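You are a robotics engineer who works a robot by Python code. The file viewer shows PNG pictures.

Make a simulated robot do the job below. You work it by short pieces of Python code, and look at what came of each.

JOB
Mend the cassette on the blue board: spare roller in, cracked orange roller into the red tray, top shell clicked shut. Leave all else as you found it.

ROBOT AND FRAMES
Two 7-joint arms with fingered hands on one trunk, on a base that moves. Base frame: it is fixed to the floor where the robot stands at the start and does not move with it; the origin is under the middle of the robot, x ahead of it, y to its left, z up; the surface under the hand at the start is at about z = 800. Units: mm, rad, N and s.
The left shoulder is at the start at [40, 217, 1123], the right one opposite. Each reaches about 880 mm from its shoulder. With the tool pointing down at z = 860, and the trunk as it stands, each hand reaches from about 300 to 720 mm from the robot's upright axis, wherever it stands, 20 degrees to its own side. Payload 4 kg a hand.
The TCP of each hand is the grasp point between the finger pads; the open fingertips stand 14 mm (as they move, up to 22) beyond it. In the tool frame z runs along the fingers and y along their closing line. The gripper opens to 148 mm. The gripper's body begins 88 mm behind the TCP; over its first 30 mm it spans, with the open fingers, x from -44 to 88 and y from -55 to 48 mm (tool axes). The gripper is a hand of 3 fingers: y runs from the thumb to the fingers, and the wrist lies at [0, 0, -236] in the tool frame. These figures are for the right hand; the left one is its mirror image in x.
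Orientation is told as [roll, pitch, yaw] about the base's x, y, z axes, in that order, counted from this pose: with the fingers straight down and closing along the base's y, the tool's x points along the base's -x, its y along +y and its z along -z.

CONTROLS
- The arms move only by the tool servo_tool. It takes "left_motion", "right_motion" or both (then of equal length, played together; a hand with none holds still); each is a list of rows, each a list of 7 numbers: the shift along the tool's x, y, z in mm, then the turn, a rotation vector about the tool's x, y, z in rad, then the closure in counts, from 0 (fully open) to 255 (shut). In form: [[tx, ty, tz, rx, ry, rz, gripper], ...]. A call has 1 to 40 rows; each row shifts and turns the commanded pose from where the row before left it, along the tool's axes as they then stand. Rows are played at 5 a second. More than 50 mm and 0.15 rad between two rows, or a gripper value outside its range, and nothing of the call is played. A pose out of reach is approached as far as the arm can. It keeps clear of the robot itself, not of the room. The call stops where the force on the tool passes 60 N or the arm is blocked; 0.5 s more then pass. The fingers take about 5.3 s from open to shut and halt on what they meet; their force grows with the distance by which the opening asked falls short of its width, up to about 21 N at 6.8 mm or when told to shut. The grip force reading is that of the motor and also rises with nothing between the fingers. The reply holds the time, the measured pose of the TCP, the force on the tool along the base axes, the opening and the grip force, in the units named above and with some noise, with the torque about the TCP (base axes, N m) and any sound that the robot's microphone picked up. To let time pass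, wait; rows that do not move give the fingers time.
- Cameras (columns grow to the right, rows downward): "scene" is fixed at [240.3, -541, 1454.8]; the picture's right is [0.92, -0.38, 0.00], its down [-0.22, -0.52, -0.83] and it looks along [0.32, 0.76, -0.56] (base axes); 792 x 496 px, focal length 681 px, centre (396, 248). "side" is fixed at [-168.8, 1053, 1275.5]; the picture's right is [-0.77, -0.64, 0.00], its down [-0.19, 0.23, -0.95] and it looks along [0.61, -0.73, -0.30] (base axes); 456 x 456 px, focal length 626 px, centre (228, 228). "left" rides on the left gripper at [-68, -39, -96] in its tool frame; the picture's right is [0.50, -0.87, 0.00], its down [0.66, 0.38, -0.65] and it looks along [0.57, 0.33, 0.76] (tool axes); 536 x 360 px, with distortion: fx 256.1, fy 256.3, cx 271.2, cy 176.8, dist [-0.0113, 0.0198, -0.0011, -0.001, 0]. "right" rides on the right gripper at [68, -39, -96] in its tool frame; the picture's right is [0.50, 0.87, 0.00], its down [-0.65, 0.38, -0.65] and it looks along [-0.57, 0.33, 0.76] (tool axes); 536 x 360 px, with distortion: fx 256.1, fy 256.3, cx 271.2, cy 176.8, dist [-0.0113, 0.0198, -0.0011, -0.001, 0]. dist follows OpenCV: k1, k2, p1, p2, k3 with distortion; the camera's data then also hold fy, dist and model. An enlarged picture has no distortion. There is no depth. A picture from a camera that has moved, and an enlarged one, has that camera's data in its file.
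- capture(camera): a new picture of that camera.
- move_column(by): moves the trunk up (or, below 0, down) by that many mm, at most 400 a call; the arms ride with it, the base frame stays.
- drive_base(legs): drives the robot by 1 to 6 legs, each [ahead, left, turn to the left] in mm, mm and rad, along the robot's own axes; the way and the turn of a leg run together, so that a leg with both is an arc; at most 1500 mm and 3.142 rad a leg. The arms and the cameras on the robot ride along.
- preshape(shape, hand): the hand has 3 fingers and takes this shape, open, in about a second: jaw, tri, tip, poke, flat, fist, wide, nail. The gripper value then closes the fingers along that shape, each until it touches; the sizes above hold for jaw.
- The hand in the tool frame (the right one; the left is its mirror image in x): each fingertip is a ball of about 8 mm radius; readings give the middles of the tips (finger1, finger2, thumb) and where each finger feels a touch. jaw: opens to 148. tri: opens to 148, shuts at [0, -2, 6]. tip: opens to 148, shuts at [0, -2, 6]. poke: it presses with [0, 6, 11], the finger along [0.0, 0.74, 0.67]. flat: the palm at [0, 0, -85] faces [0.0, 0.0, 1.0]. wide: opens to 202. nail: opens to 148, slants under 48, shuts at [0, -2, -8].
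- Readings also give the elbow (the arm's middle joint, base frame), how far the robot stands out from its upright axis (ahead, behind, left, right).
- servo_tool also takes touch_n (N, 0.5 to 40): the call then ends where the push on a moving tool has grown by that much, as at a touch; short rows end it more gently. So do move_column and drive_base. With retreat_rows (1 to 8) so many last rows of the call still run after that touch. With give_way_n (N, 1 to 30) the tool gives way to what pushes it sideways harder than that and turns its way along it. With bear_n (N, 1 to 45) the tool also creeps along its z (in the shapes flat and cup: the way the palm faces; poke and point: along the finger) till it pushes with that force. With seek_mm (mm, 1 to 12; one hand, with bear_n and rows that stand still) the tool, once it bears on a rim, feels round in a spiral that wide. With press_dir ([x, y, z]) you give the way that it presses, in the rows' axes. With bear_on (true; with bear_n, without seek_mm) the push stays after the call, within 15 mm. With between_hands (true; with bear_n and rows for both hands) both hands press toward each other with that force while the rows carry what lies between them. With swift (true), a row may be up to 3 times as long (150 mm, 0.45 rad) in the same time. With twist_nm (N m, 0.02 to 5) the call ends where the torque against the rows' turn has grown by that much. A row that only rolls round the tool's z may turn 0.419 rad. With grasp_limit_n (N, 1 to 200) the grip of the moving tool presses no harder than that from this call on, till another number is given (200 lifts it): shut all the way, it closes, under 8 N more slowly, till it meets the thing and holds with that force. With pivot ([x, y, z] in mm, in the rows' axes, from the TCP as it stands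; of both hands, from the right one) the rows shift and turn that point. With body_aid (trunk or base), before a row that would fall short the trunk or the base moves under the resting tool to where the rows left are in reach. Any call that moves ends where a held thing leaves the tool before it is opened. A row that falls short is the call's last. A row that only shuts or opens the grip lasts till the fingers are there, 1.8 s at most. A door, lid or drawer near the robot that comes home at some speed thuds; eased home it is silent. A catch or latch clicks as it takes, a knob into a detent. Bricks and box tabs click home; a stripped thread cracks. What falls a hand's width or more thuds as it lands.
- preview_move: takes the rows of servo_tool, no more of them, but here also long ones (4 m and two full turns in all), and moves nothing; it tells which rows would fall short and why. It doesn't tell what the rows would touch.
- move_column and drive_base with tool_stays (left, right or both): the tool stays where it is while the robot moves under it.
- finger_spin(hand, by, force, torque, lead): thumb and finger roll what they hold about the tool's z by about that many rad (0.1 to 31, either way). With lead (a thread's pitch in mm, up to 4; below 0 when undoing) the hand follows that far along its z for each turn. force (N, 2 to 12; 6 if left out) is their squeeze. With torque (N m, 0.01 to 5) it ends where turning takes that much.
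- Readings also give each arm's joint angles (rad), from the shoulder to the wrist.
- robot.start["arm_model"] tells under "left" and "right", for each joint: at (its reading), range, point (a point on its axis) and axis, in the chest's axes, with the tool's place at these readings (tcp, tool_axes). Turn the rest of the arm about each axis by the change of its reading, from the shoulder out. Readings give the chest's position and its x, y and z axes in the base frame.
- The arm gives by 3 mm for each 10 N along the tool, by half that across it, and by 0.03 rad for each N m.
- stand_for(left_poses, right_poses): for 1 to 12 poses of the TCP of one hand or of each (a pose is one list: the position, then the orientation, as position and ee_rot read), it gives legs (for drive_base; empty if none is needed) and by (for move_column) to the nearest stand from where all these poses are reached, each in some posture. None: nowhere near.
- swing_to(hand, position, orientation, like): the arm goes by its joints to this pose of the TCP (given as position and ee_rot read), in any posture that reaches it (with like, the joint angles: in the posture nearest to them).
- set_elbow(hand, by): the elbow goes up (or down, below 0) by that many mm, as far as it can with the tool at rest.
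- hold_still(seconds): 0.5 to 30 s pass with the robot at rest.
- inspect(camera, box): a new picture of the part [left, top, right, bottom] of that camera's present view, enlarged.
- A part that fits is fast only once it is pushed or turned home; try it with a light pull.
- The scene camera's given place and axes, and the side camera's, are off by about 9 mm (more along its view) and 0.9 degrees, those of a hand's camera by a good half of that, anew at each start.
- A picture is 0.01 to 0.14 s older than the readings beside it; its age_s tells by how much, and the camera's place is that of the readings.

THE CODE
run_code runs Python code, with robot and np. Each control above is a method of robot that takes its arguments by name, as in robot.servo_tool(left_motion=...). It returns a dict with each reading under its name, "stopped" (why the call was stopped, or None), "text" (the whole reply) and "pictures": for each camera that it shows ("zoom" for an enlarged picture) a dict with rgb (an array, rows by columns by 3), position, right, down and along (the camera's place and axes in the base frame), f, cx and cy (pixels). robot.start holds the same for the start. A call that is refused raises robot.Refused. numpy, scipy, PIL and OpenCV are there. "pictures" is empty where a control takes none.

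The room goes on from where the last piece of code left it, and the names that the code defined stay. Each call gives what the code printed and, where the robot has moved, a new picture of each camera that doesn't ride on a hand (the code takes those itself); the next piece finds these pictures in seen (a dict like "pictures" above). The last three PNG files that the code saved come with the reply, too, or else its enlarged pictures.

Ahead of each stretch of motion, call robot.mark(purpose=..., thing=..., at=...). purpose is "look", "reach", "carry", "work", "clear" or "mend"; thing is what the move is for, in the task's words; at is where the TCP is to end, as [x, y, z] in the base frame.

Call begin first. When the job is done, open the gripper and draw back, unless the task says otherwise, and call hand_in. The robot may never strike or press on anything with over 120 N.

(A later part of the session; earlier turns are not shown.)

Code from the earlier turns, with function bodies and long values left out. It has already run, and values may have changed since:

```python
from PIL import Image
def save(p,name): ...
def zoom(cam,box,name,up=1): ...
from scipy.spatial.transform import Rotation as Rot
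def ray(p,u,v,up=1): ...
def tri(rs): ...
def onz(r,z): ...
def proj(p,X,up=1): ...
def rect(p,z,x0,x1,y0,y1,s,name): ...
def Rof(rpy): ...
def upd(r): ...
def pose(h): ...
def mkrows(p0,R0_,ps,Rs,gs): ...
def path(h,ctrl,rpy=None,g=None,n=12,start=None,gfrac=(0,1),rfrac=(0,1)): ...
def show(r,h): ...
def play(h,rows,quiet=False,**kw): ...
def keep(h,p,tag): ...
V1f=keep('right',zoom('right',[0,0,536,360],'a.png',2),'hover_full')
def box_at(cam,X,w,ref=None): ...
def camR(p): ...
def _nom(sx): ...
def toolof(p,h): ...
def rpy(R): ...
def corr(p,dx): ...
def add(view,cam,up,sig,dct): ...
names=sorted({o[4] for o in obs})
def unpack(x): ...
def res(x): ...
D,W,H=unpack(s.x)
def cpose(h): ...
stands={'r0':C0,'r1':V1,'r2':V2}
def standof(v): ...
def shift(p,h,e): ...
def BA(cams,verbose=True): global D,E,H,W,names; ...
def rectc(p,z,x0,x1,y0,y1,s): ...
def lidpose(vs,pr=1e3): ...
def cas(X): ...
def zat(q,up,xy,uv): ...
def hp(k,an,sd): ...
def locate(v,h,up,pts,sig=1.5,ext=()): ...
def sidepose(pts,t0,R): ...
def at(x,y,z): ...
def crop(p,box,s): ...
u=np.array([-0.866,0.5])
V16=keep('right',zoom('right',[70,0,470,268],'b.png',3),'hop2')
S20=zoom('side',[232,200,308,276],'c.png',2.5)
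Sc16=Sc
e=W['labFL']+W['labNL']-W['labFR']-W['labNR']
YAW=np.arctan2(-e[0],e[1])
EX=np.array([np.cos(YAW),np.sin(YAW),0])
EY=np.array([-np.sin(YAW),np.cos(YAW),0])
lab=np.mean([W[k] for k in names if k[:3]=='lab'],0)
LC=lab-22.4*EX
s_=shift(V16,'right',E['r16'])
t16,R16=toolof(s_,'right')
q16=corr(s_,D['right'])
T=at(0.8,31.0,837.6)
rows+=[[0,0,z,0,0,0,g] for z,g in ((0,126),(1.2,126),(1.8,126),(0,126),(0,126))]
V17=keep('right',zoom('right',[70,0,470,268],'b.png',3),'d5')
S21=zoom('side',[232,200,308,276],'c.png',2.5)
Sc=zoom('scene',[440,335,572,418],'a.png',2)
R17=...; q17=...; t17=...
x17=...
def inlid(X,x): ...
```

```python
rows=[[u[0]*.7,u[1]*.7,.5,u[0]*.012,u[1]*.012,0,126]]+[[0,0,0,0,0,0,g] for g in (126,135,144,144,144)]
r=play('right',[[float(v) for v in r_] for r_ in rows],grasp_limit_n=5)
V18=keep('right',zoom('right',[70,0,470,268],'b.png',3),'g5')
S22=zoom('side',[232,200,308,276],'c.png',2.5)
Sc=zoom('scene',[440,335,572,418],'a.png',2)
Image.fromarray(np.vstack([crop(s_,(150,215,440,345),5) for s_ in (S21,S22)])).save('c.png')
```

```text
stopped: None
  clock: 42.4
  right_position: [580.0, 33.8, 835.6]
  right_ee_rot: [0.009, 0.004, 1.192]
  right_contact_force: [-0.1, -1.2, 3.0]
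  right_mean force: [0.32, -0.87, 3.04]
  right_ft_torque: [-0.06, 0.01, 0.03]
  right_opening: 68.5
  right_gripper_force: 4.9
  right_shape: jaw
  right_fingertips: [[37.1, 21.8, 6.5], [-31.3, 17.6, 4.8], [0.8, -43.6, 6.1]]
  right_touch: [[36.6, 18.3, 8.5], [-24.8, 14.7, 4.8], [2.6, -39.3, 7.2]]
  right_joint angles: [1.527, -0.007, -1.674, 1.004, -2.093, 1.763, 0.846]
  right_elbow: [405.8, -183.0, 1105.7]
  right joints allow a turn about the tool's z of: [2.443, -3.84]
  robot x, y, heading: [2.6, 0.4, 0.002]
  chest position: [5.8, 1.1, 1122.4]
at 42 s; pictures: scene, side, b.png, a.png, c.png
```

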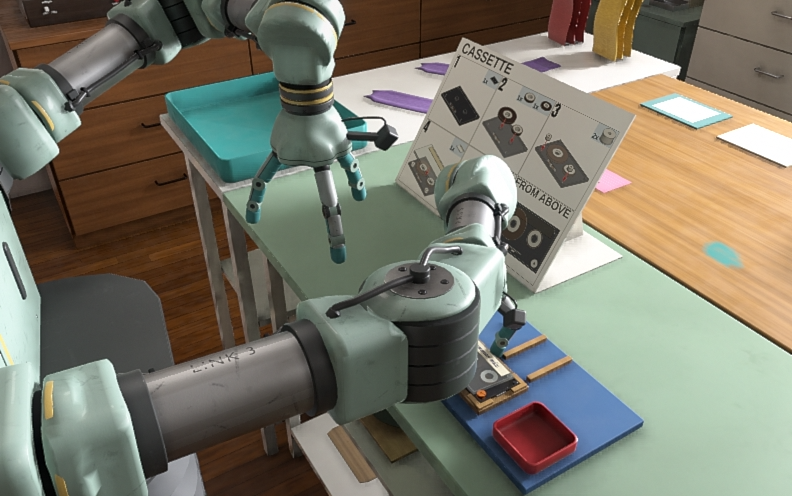

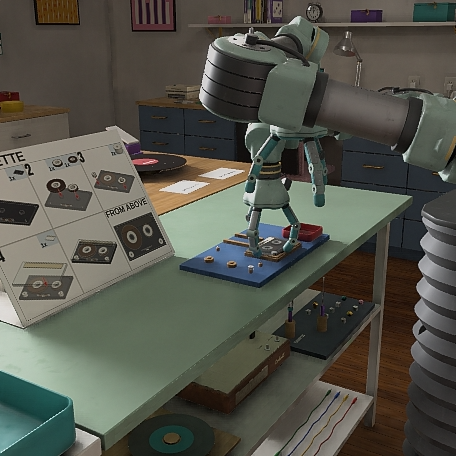

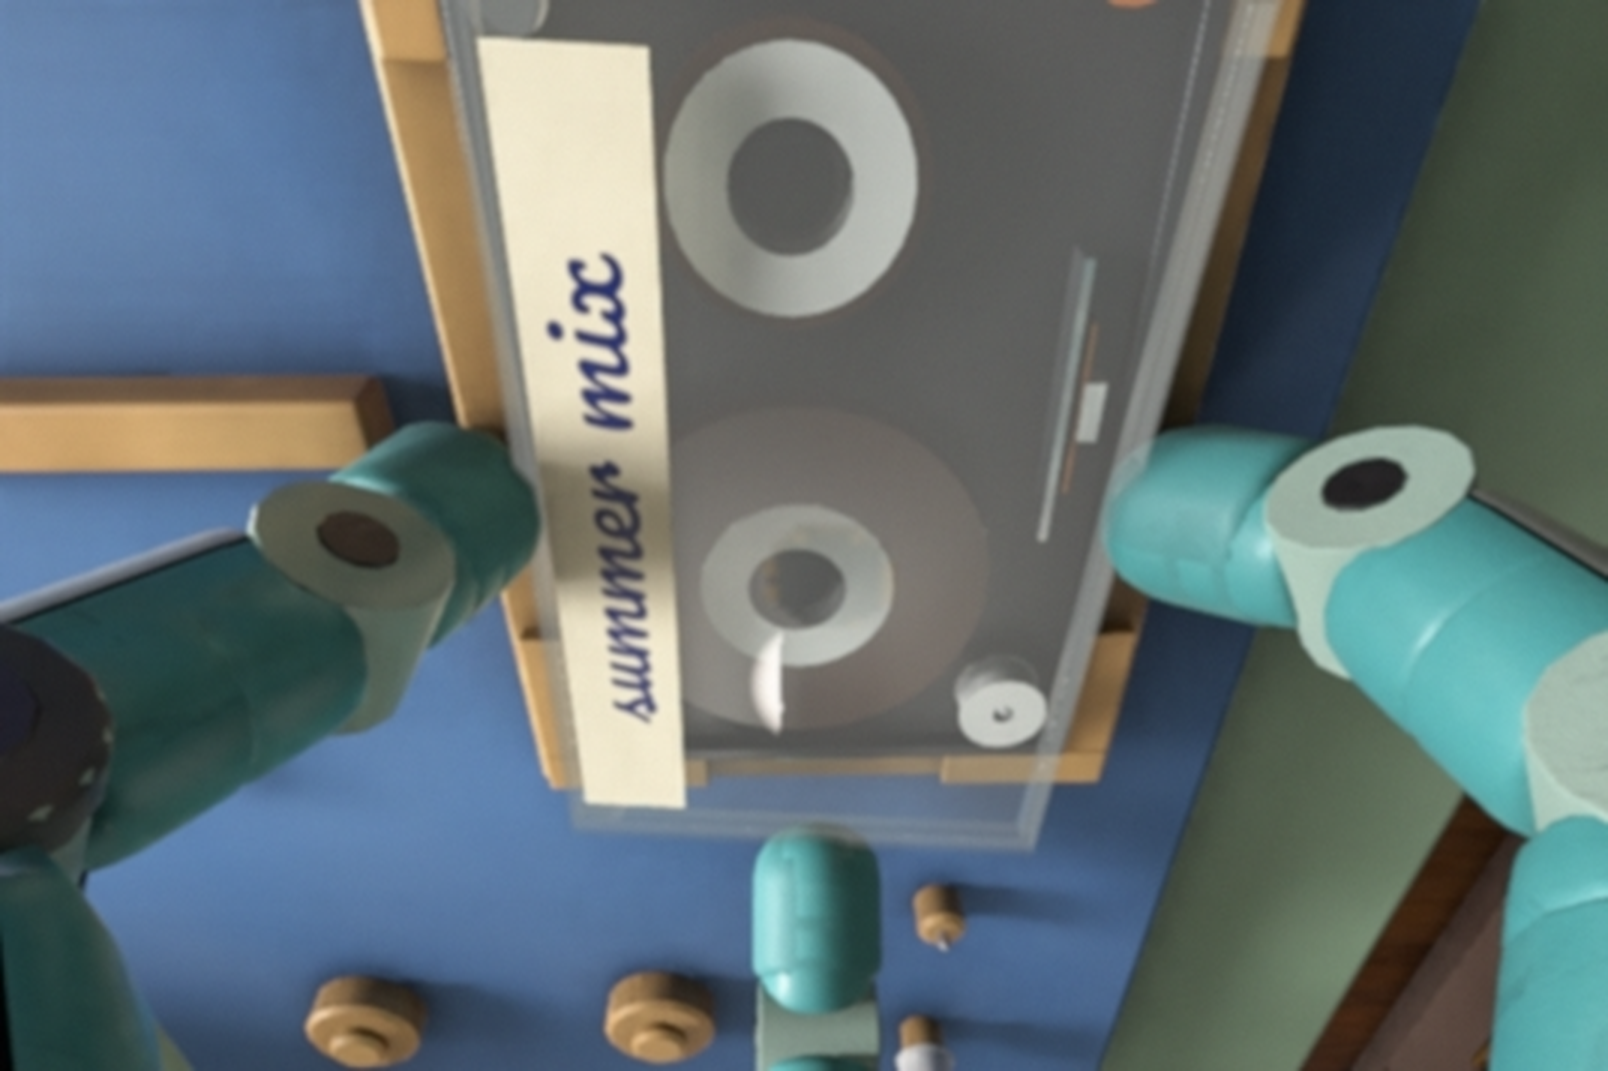

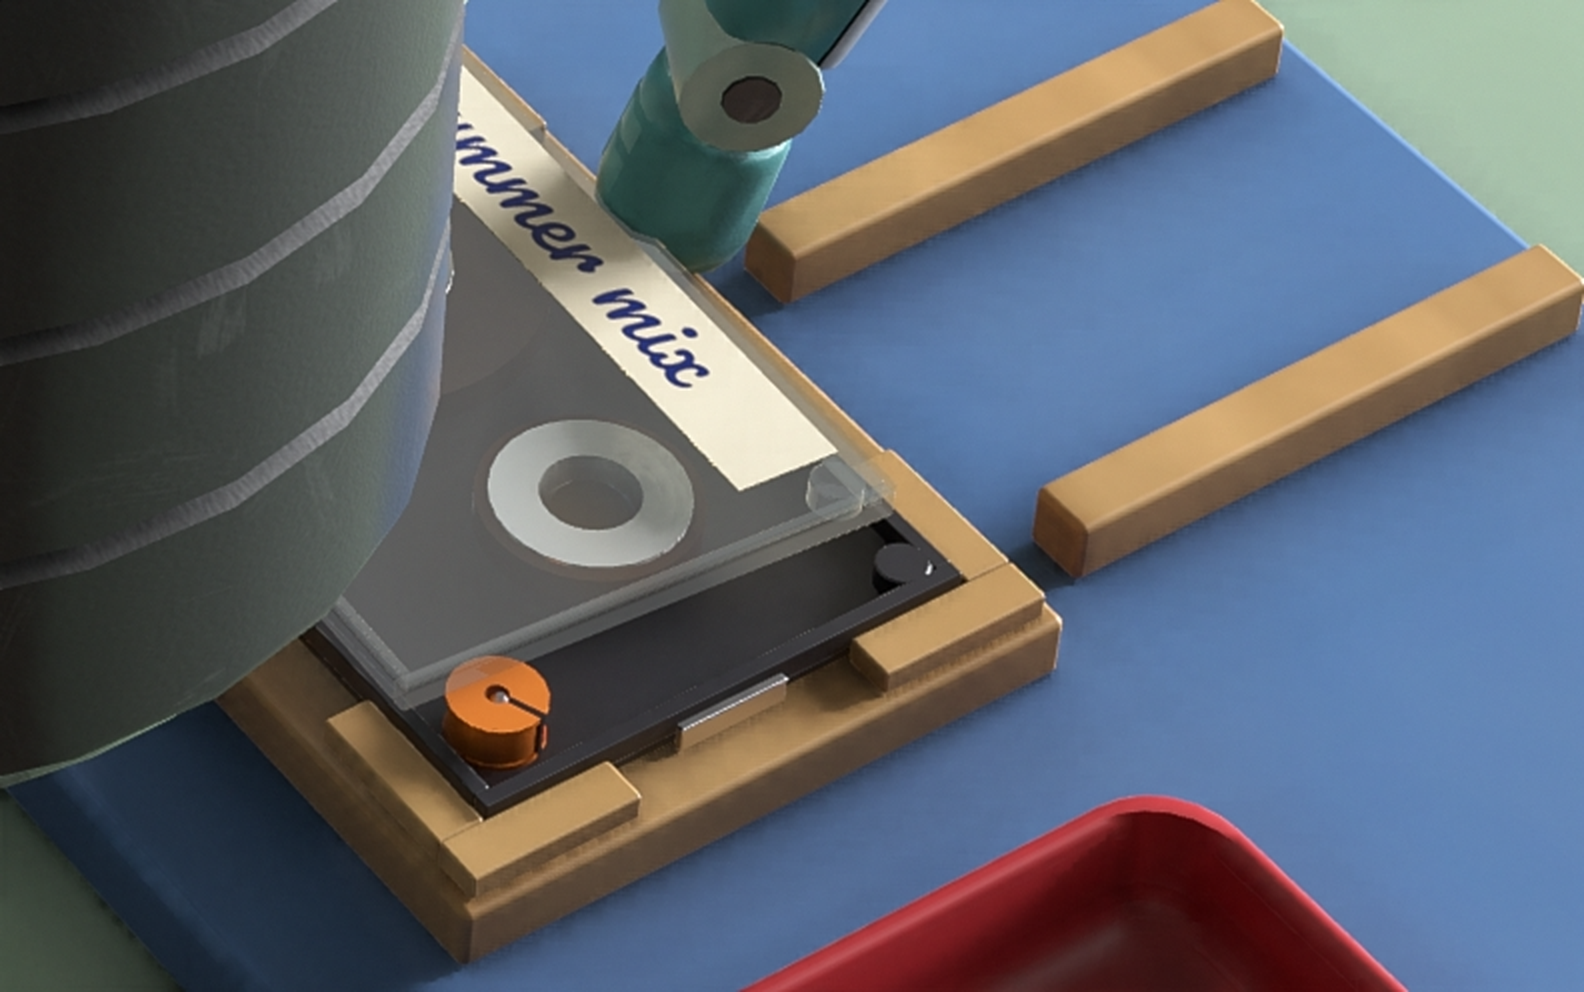

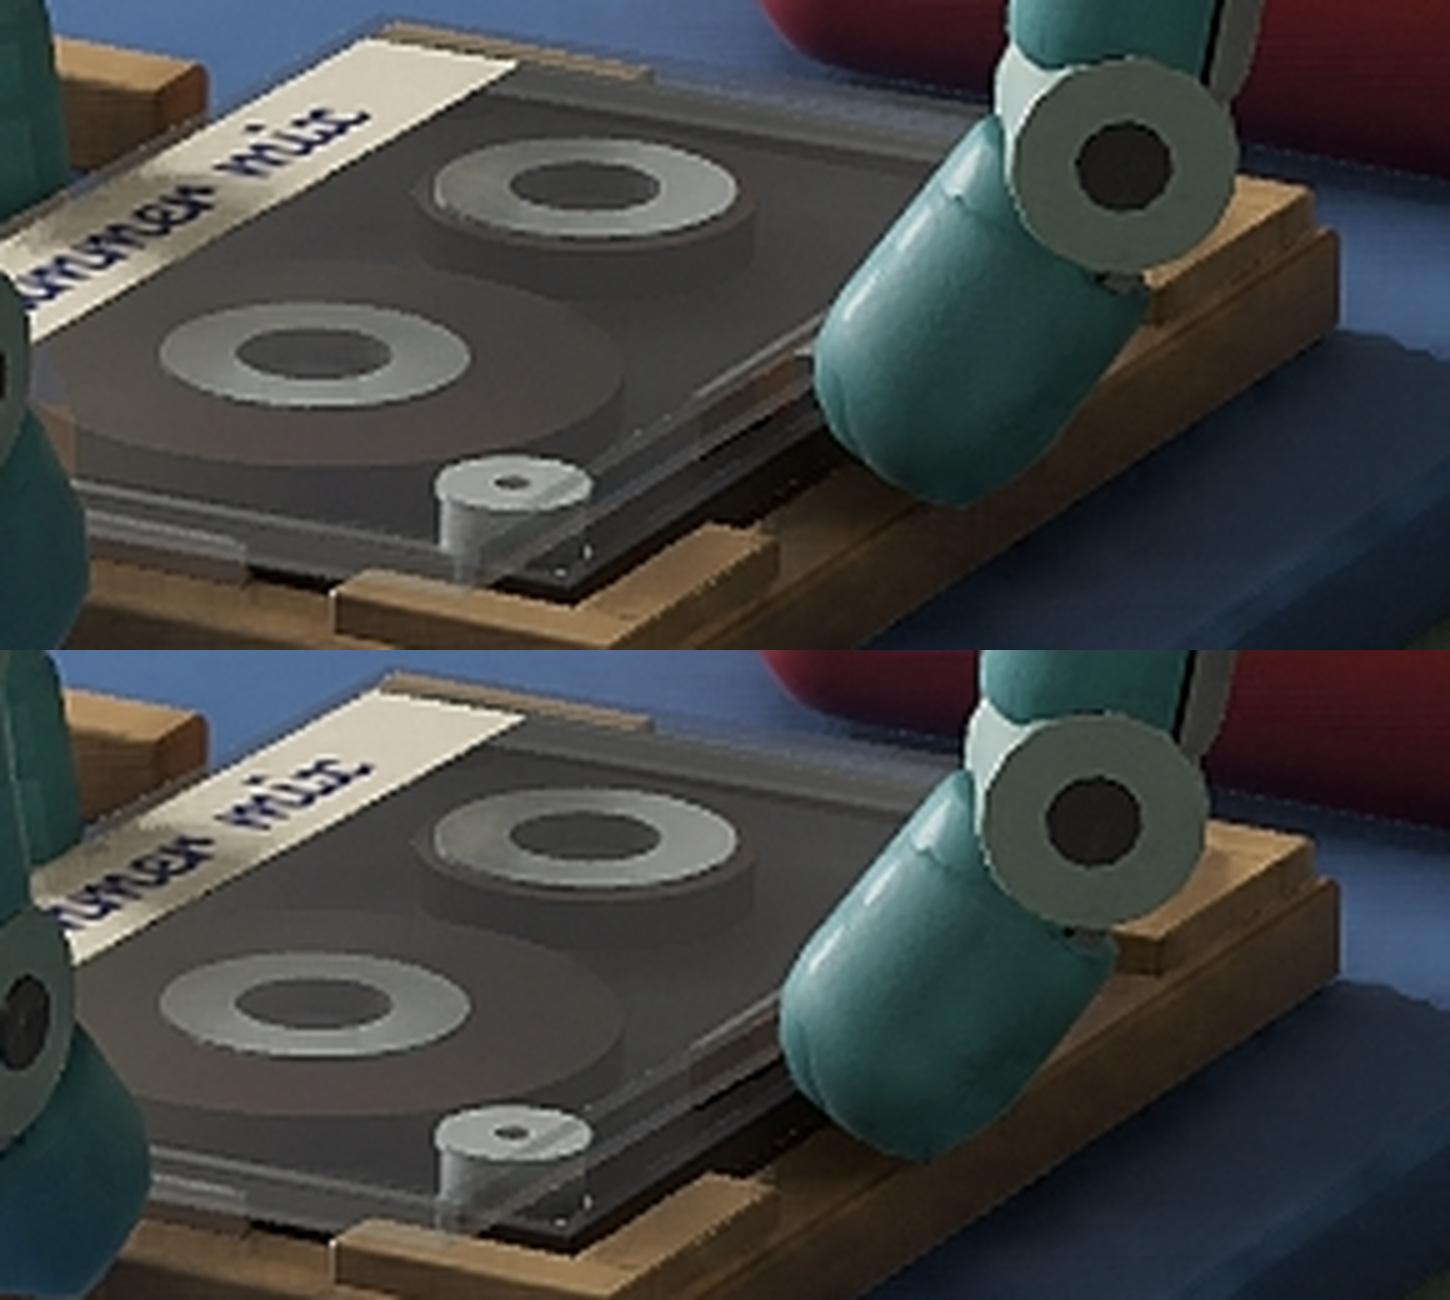

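```python
q18,t18,R18=locate(V18,'right',3,dict(n1=(1289,57),n4=(520,640),sh1=(1092,260),sh2=(1042,541),cFL=(553,788),cNL=(1100,782),peg=(943,943)))
x18=lidpose([(q18,3,dict(labFR=(477,37),labNR=(649,45),labFL=(584,802),labNL=(686,808))),(corr(S22,D['side']),2.5,dict(labFR=(560.5,557),labNR=(638,571))),(corr(Sc,D['scene']),2,dict(labFR=(837,451),labNR=(739,490)))])
for P in ([37.5,21.7,6],[-31,18,5],[0,-43.4,6]): print(cas(t18+R18@P),inlid(t18+R18@P,x18))
r=upd(robot.hold_still(seconds=1.5)); show(r,'right')
S23=zoom('side',[232,200,308,276],'c.png',2.5)
Sc2=zoom('scene',[440,335,572,418],'a.png',2)
Image.fromarray(np.vstack([crop(s_,(150,215,440,345),5) for s_ in (S22,S23)])).save('c.png')
Image.fromarray(np.hstack([crop(s_,(280,60,480,290),4) for s_ in (Sc,Sc2)])).save('a.png')
V19=keep('right',zoom('right',[70,0,470,268],'b.png',3),'g5b')
```

```text
locate [ 0.29 -0.93 -0.23 -0.47  0.85 -0.52] rms 0.71 tcp [579.74  34.03 835.88] [  1.3   31.37 835.88] [  11.26    5.28 1191.08]
lid shift (x',y',z) [ 1.16 11.26  1.17] rot mrad [ -7.14  24.19 -49.43] rms 0.74
[-36.44   9.97 830.33] [-37.45  -3.13  -2.15]
[  1.36  67.22 830.92] [-2.56 55.91 -0.26]
[ 38.68   9.46 829.4 ] [37.61  0.07 -1.25]
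stopped: None
  clock: 43.9
  right_position: [579.7, 34.0, 835.7]
  right_ee_rot: [0.011, 0.005, 1.189]
  right_contact_force: [0.7, -0.7, 2.9]
  right_mean force: [-0.04, -0.77, 3.0]
  right_ft_torque: [-0.08, 0.03, 0.04]
  right_opening: 68.4
  right_gripper_force: 5.1
  right_shape: jaw
  right_fingertips: [[37.1, 21.8, 6.5], [-31.3, 17.6, 4.8], [0.8, -43.6, 6.1]]
  right_touch: [[35.7, 17.4, 8.9], [-24.7, 14.4, 4.8], [2.8, -40.3, 7.0]]
  right_joint angles: [1.527, -0.007, -1.674, 1.004, -2.093, 1.765, 0.846]
  right_elbow: [405.8, -183.0, 1105.7]
  robot x, y, heading: [2.6, 0.4, 0.002]
  chest position: [5.7, 1.3, 1122.4]
at 44 s; pictures: scene, side, c.png, a.png, b.png
```

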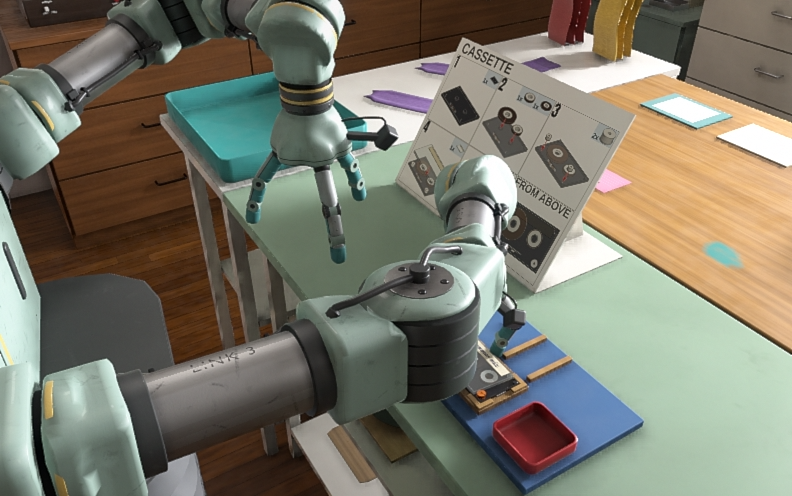

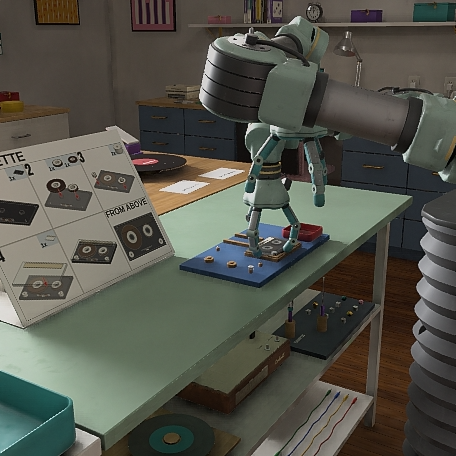

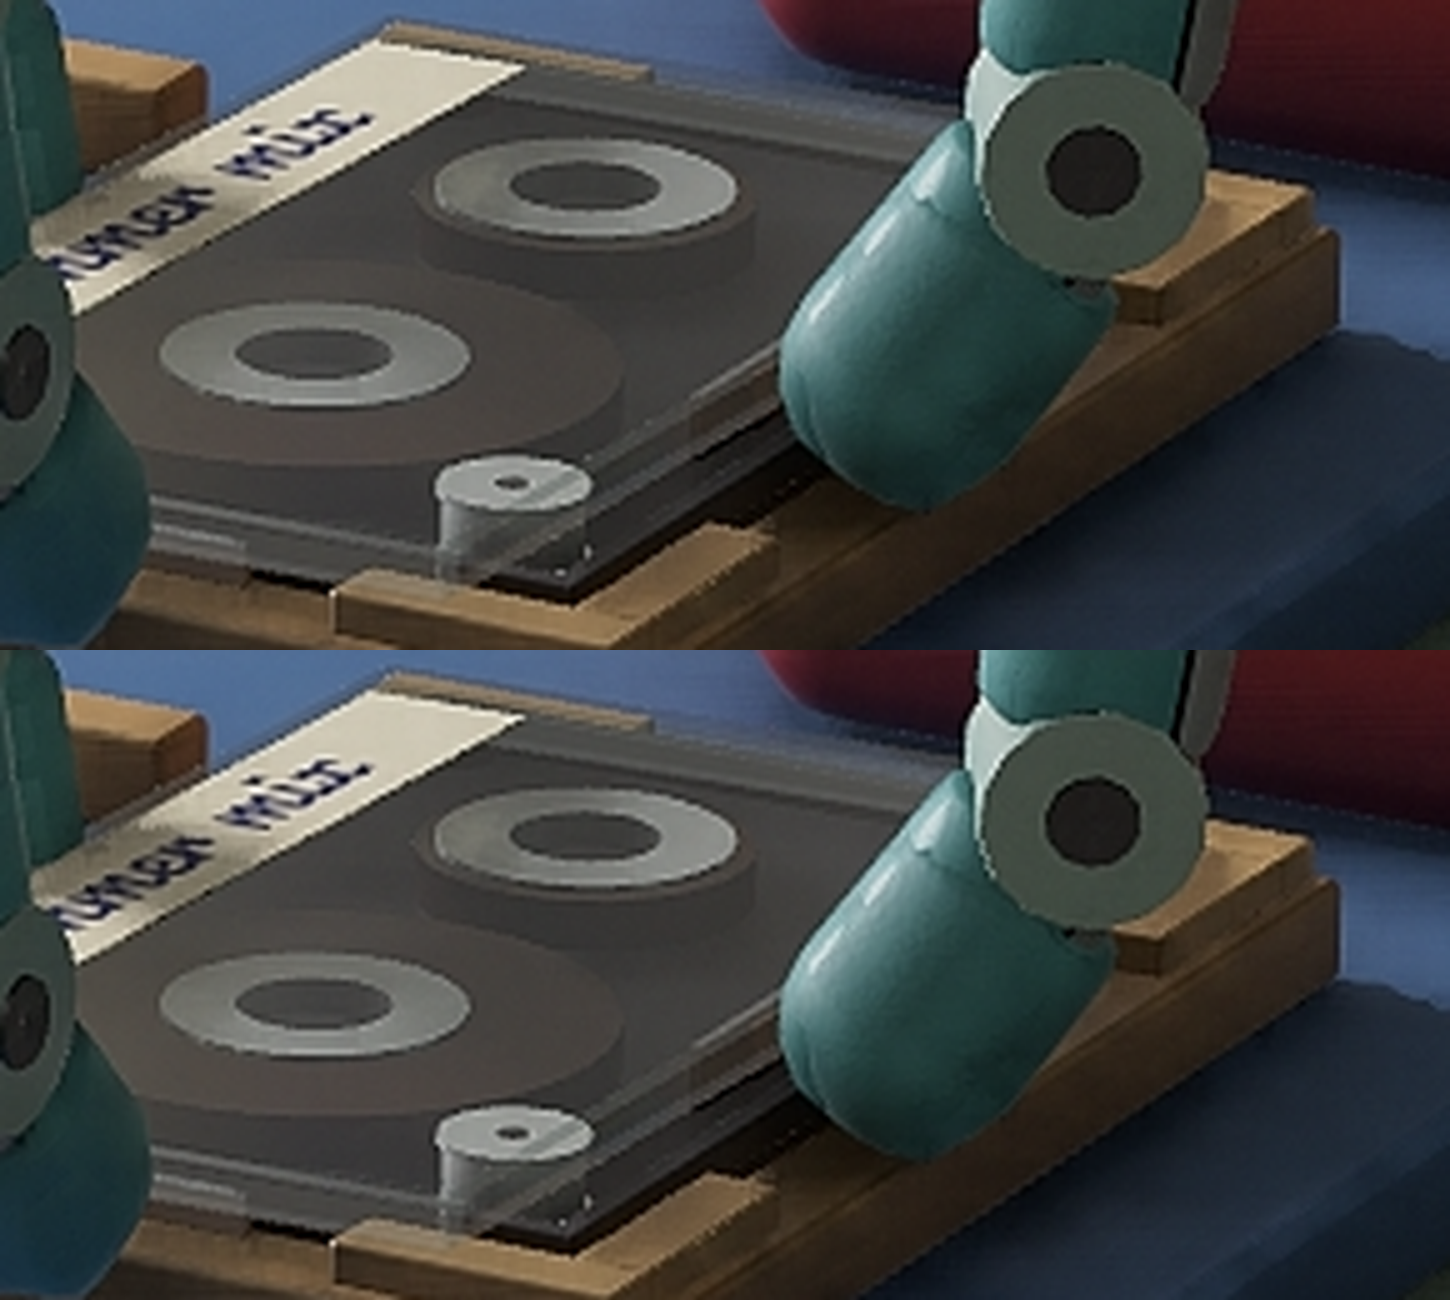

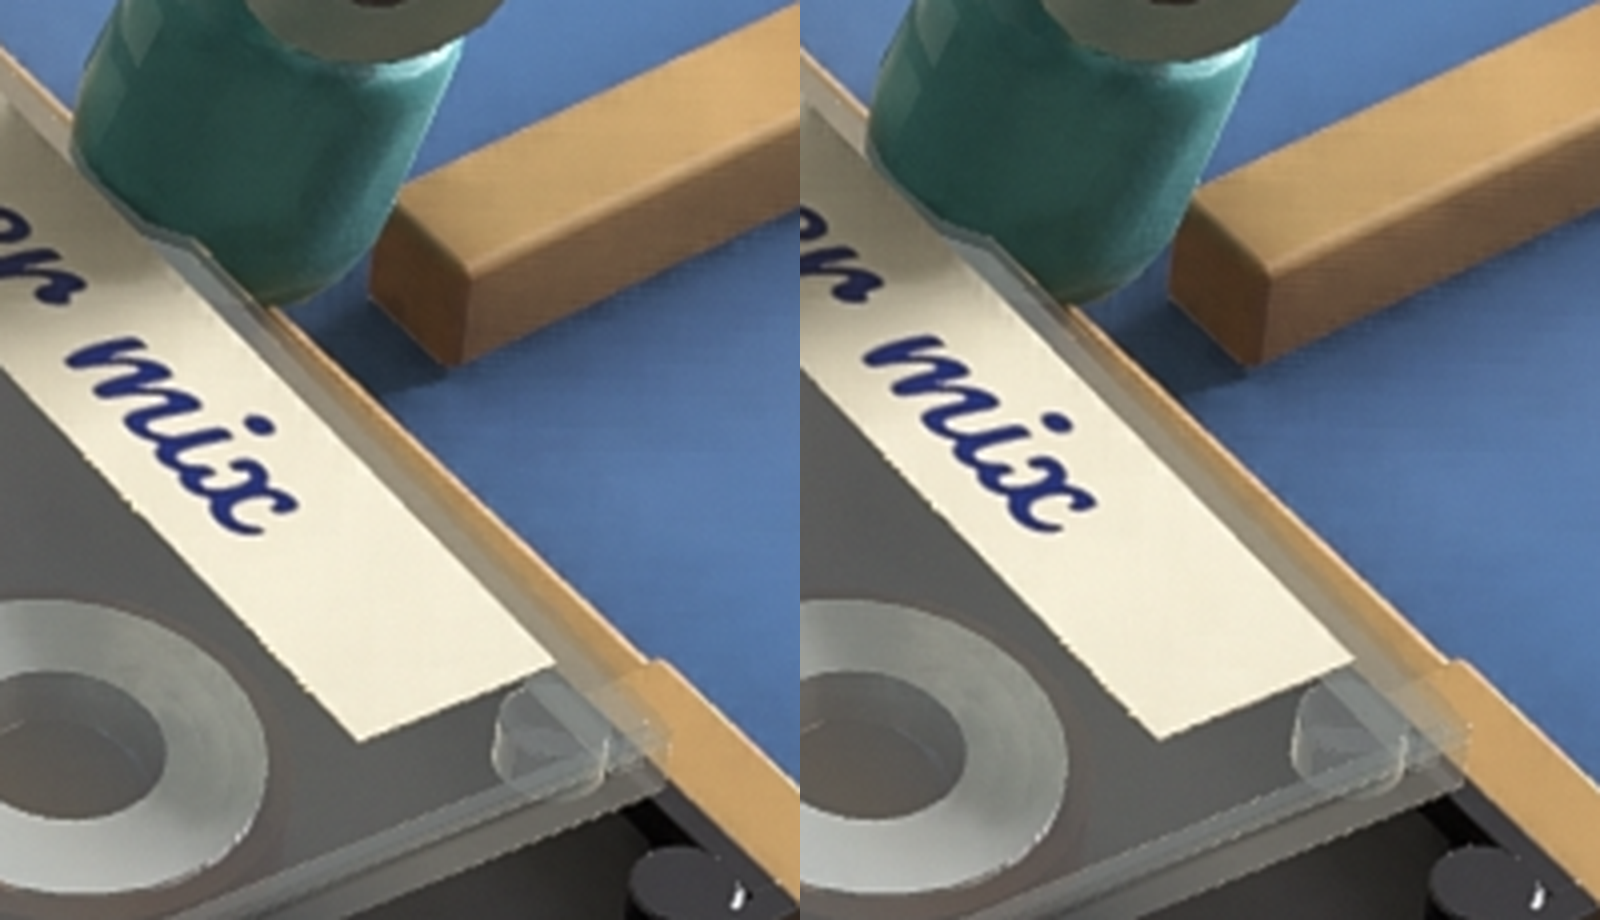

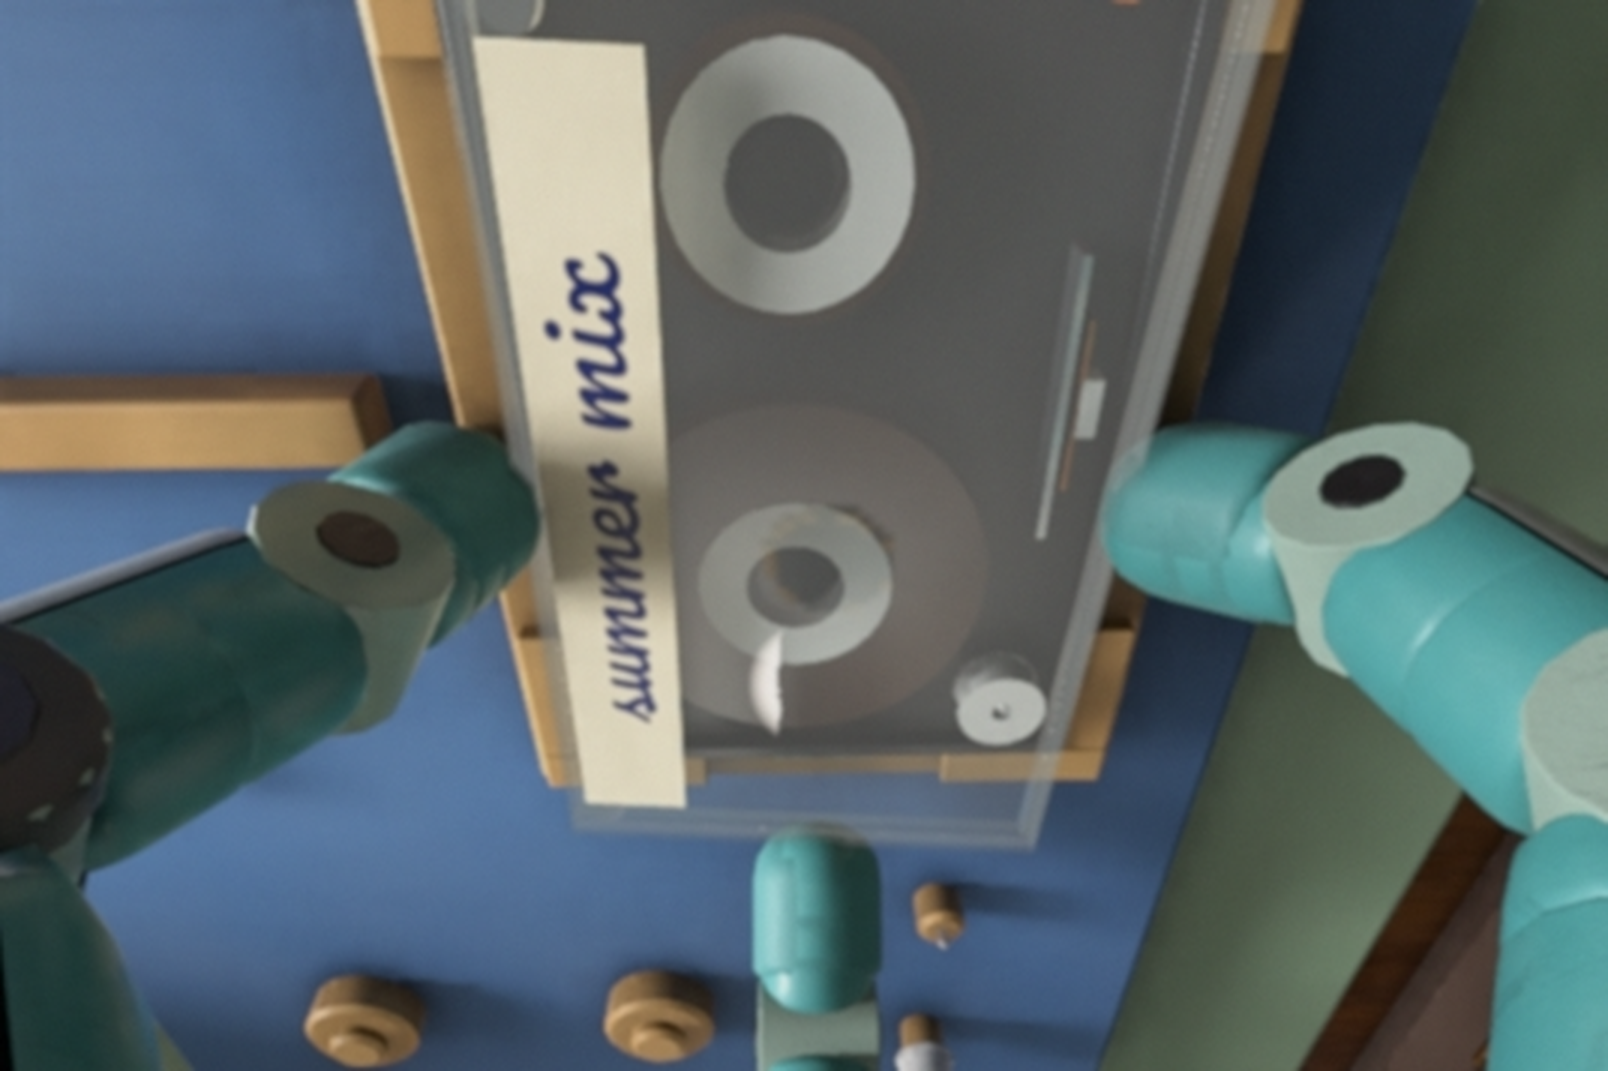

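```python
robot.mark(purpose='carry',thing='top shell',at=[579.7,34,841])
r=play('right',[[0,0,-z,0,0,0,144] for z in (1.5,2.5,2)])
V20=keep('right',zoom('right',[70,0,470,268],'b.png',3),'lift5')
S24=zoom('side',[232,200,308,276],'c.png',2.5)
```

```text
stopped: None
  clock: 45.3
  right_position: [578.1, 34.5, 840.2]
  right_ee_rot: [0.011, 0.002, 1.191]
  right_contact_force: [0.2, -1.1, -0.3]
  right_ft_torque: [-0.03, -0.02, -0.01]
  right_opening: 68.1
  right_gripper_force: 5.2
  right_shape: jaw
  right_fingertips: [[37.8, 21.4, 6.1], [-31.3, 17.6, 4.8], [0.8, -43.6, 6.1]]
  right_touch: [[34.7, 15.4, 6.3], [-25.2, 15.4, 5.3], [2.6, -36.8, 6.0]]
  right_joint angles: [1.536, 0.0, -1.67, 1.014, -2.089, 1.768, 0.848]
  right_elbow: [402.9, -187.6, 1107.0]
  right joints allow a turn about the tool's z of: [2.443, -3.84]
  robot x, y, heading: [2.6, 0.4, 0.002]
  chest position: [6.1, 1.4, 1122.4]
at 45 s; pictures: scene, side, b.png, c.png
```

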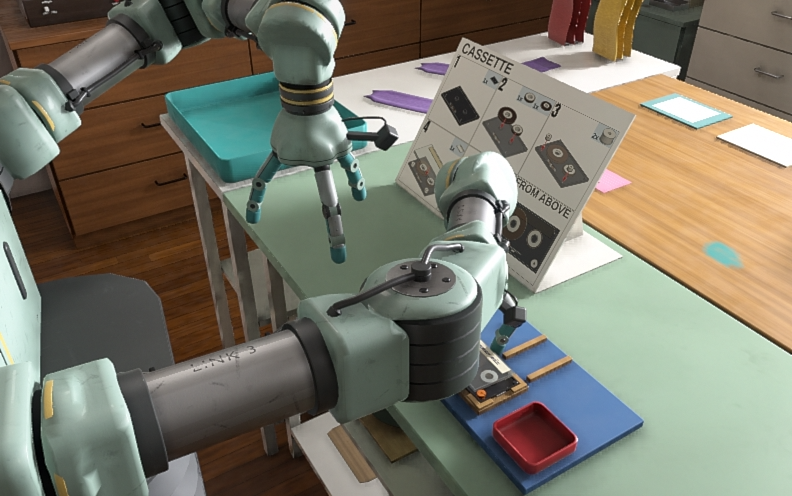

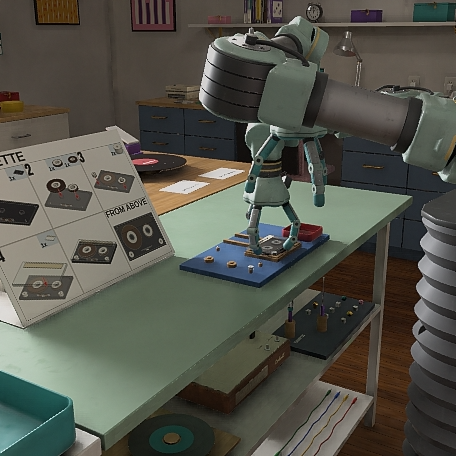

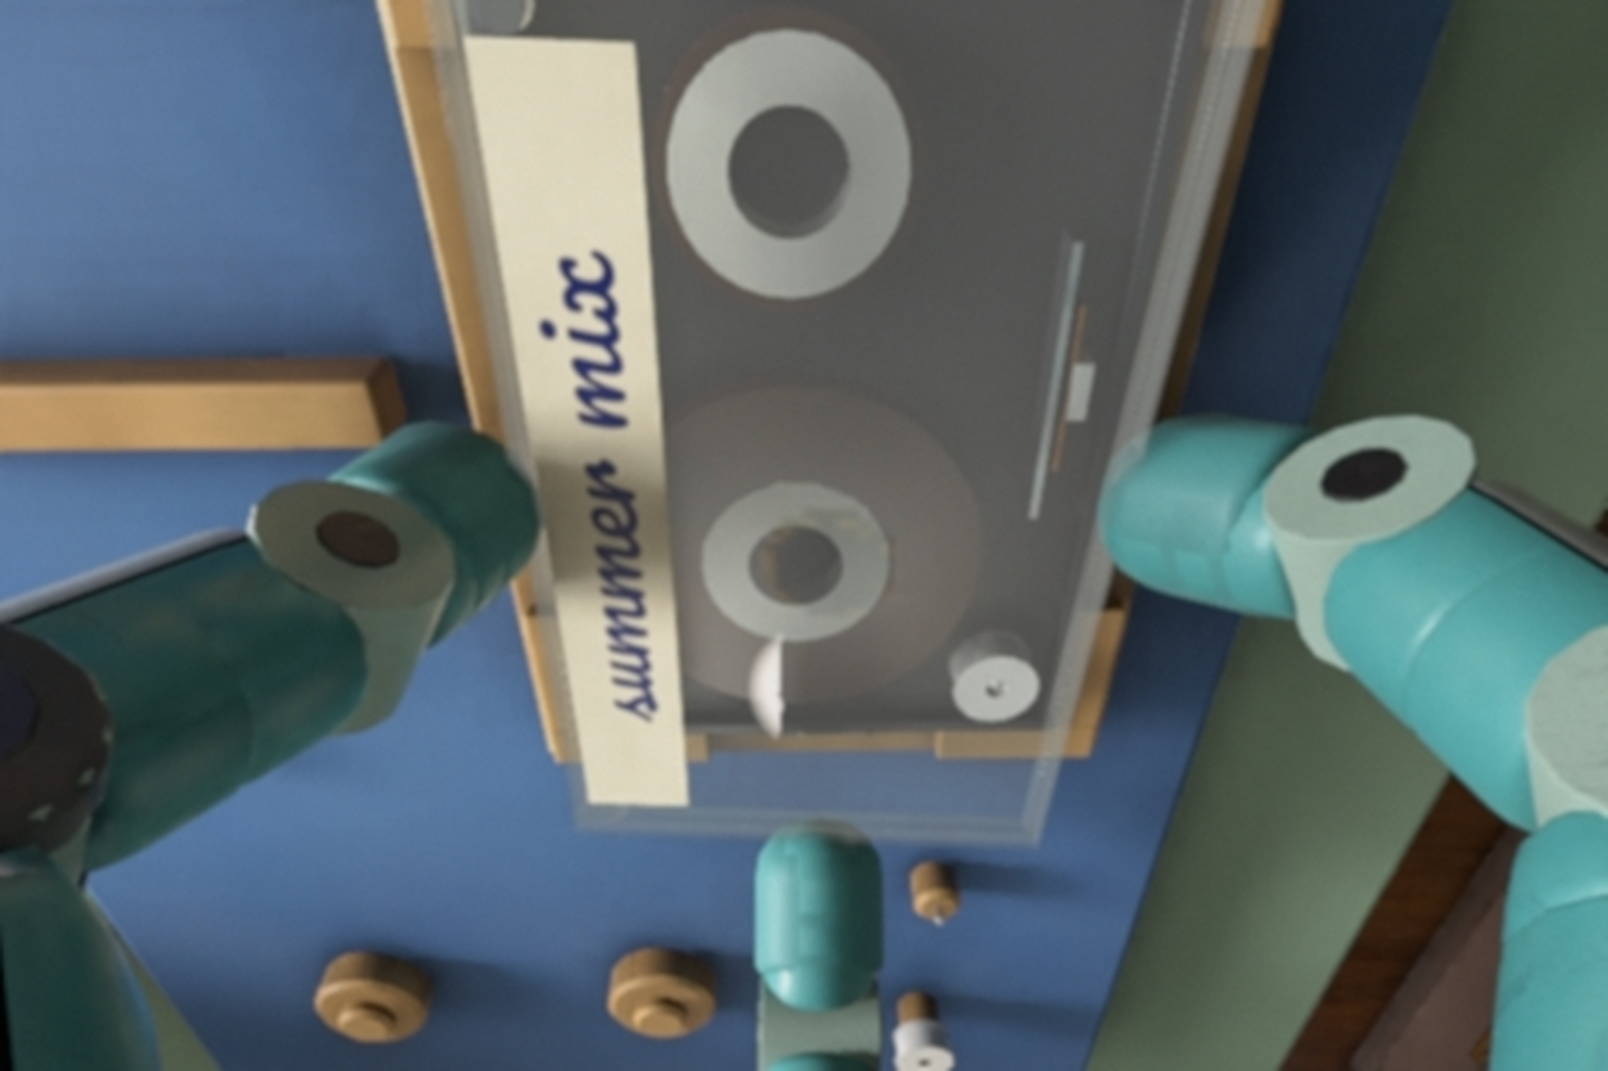

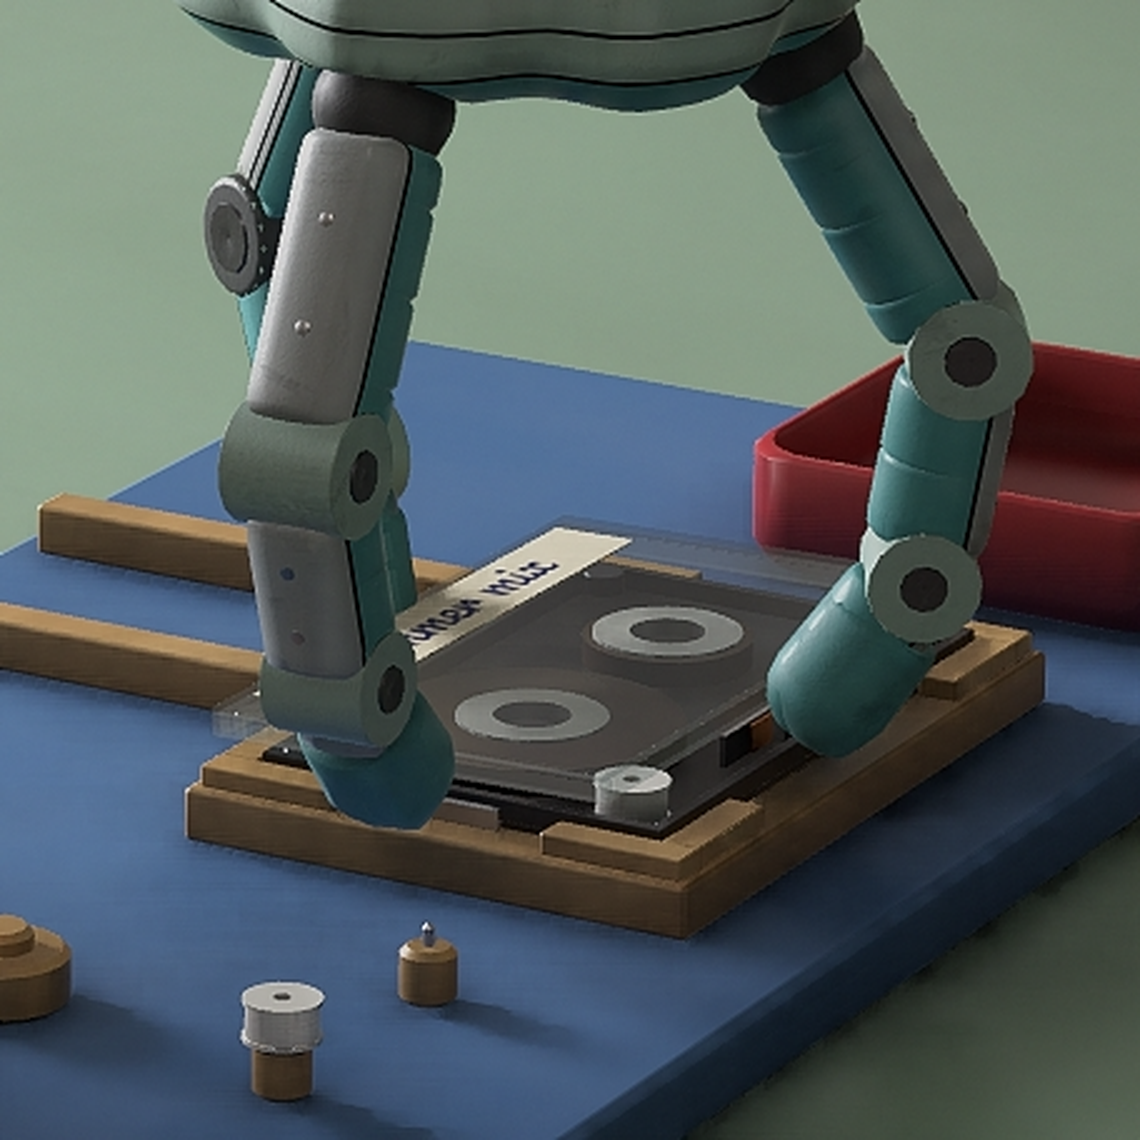

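```python
qc=corr(Sc16,D['scene']); qs=corr(S20,D['side'])
for a_,b_ in (((1088,528),(480,571)),((1582,285),(65,494)),((1533,247),(40,506))):
    X,e=tri([ray(qc,*a_,2),ray(qs,*b_,2.5)]); print(cas(X),e)
for uv in ((1040,490),(1088,528),(1533,247),(1582,285),(750,220),(795,258),(1283,30)): print(cas(onz(ray(qc,*uv,2),821.8)))
q1=corr(shift(V1f,'right',E['r1']),D['right'])
for n_,uv,z in (('peg3',(558,426),824),('hubpeg',(680,442),824),('hubpeg',(756,380),824)): print(n_,cas(onz(ray(q1,*uv,2),z)))
q20,t20,R20=locate(V20,'right',3,dict(n1=(1268,48),n4=(525,616),sh1=(1078,243),sh2=(1033,519),cFL=(557,762),cNL=(1089,757),peg=(938,920)))
x20=lidpose([(q20,3,dict(labFR=(466,35),labNR=(635,42),labFL=(586,802),labNL=(689,807))),(corr(S24,D['side']),2.5,dict(labFR=(557,527),labNR=(633,539)))])
for P in ([37.5,21.7,6],[-31,18,5],[0,-43.4,6]): print(cas(t20+R20@P),inlid(t20+R20@P,x20))
```

```text
[ 50.35 -48.91 820.87] [0.2, 0.2]
[122.59 -48.96 820.48] [0.3, 0.3]
[122.43 -41.49 820.52] [0.5, 0.5]
[ 49.31 -42.35 821.8 ]
[ 49.96 -49.4  821.8 ]
[120.65 -42.73 821.8 ]
[121.03 -50.08 821.8 ]
[ 49.28   6.99 821.8 ]
[ 49.68  -0.44 821.8 ]
[121.29  -0.96 821.8 ]
peg3 [103.72  58.33 824.  ]
hubpeg [ 82.58 121.25 824.  ]
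hubpeg [ 28.92 122.23 824.  ]
locate [ 1.43 -1.45  1.64 -0.16  0.13  1.9 ] rms 0.78 tcp [579.42  34.01 840.57] [  0.98  31.4  840.57] [  11.18    1.8  1191.22]
lid shift (x',y',z) [ 1.17 10.84  6.21] rot mrad [ -5.27  37.86 -34.22] rms 0.97
[-36.74  10.01 834.89] [-37.77  -2.11  -3.14]
[  1.04  67.27 835.72] [-2.03 56.39 -0.61]
[ 38.38   9.52 834.09] [37.3  -0.04 -1.09]
at 45 s; pictures: none, as the robot has not moved
```

```python
T=at(89.2,-0.5,829.6)
robot.mark(purpose='carry',thing='top shell',at=list(T))
rows=path('right',[at(1,31.4,862),at(1,31.4,864),at(89.2,-.5,864),at(89.2,-.5,856),at(89.2,-.5,842),T],[0,0,YAW+np.pi/3+.025],n=16,start=(t20,R20))
def trace(rows,p,R):
    out=[]
    for r_ in rows:
        p=p+R@np.array(r_[:3]); R=R@Rot.from_rotvec(r_[3:6]).as_matrix(); out.append(cas(p))
    return np.array(out)
print(trace(rows,t20,R20).T)
r=play('right',rows)
V21=keep('right',zoom('right',[70,0,470,268],'b.png',3),'rails')
S25=zoom('side',[200,190,276,266],'c.png',2.5)
Sc=zoom('scene',[470,315,602,398],'a.png',2)
```

```text
[[  0.99   1.11   2.11   5.64  13.51  26.28  42.42  58.88  72.56  81.77  86.66  88.6   89.12  89.2   89.2   89.2 ]
 [ 31.4   31.36  31.    29.72  26.87  22.26  16.42  10.47   5.52   2.19   0.42  -0.28  -0.47  -0.5   -0.5   -0.5 ]
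 [841.98 845.59 850.21 854.68 858.17 860.16 860.44 858.97 855.91 851.58 846.5  841.28 836.56 832.83 830.44 829.6 ]]
stopped: None
  clock: 47.8
  right_position: [644.1, 23.2, 857.6]
  right_ee_rot: [0.005, 0.002, 1.2]
  right_contact_force: [0.1, 0.5, -0.4]
  right_ft_torque: [-0.01, 0.0, 0.0]
  right_opening: 68.0
  right_gripper_force: 4.9
  right_shape: jaw
  right_fingertips: [[37.8, 21.4, 6.1], [-31.3, 17.6, 4.8], [0.8, -43.6, 6.1]]
  right_touch: [[34.9, 15.5, 5.9], [-24.8, 15.5, 4.9], [3.3, -38.6, 5.9]]
  right_joint angles: [1.538, -0.311, -1.667, 0.157, -2.079, 1.85, 0.253]
  right_elbow: [380.5, -74.4, 1107.8]
  right hand out of reach, approached as far as the arm can: row 9 (row 9: the arm is stretched; short by 14.0 mm and 0.0 rad)
  right joints allow a turn about the tool's z of: [2.793, -3.316]
  robot x, y, heading: [2.6, 0.4, 0.002]
  chest position: [7.0, 1.0, 1120.6]
at 48 s; pictures: scene, side, b.png, c.png, a.png
```

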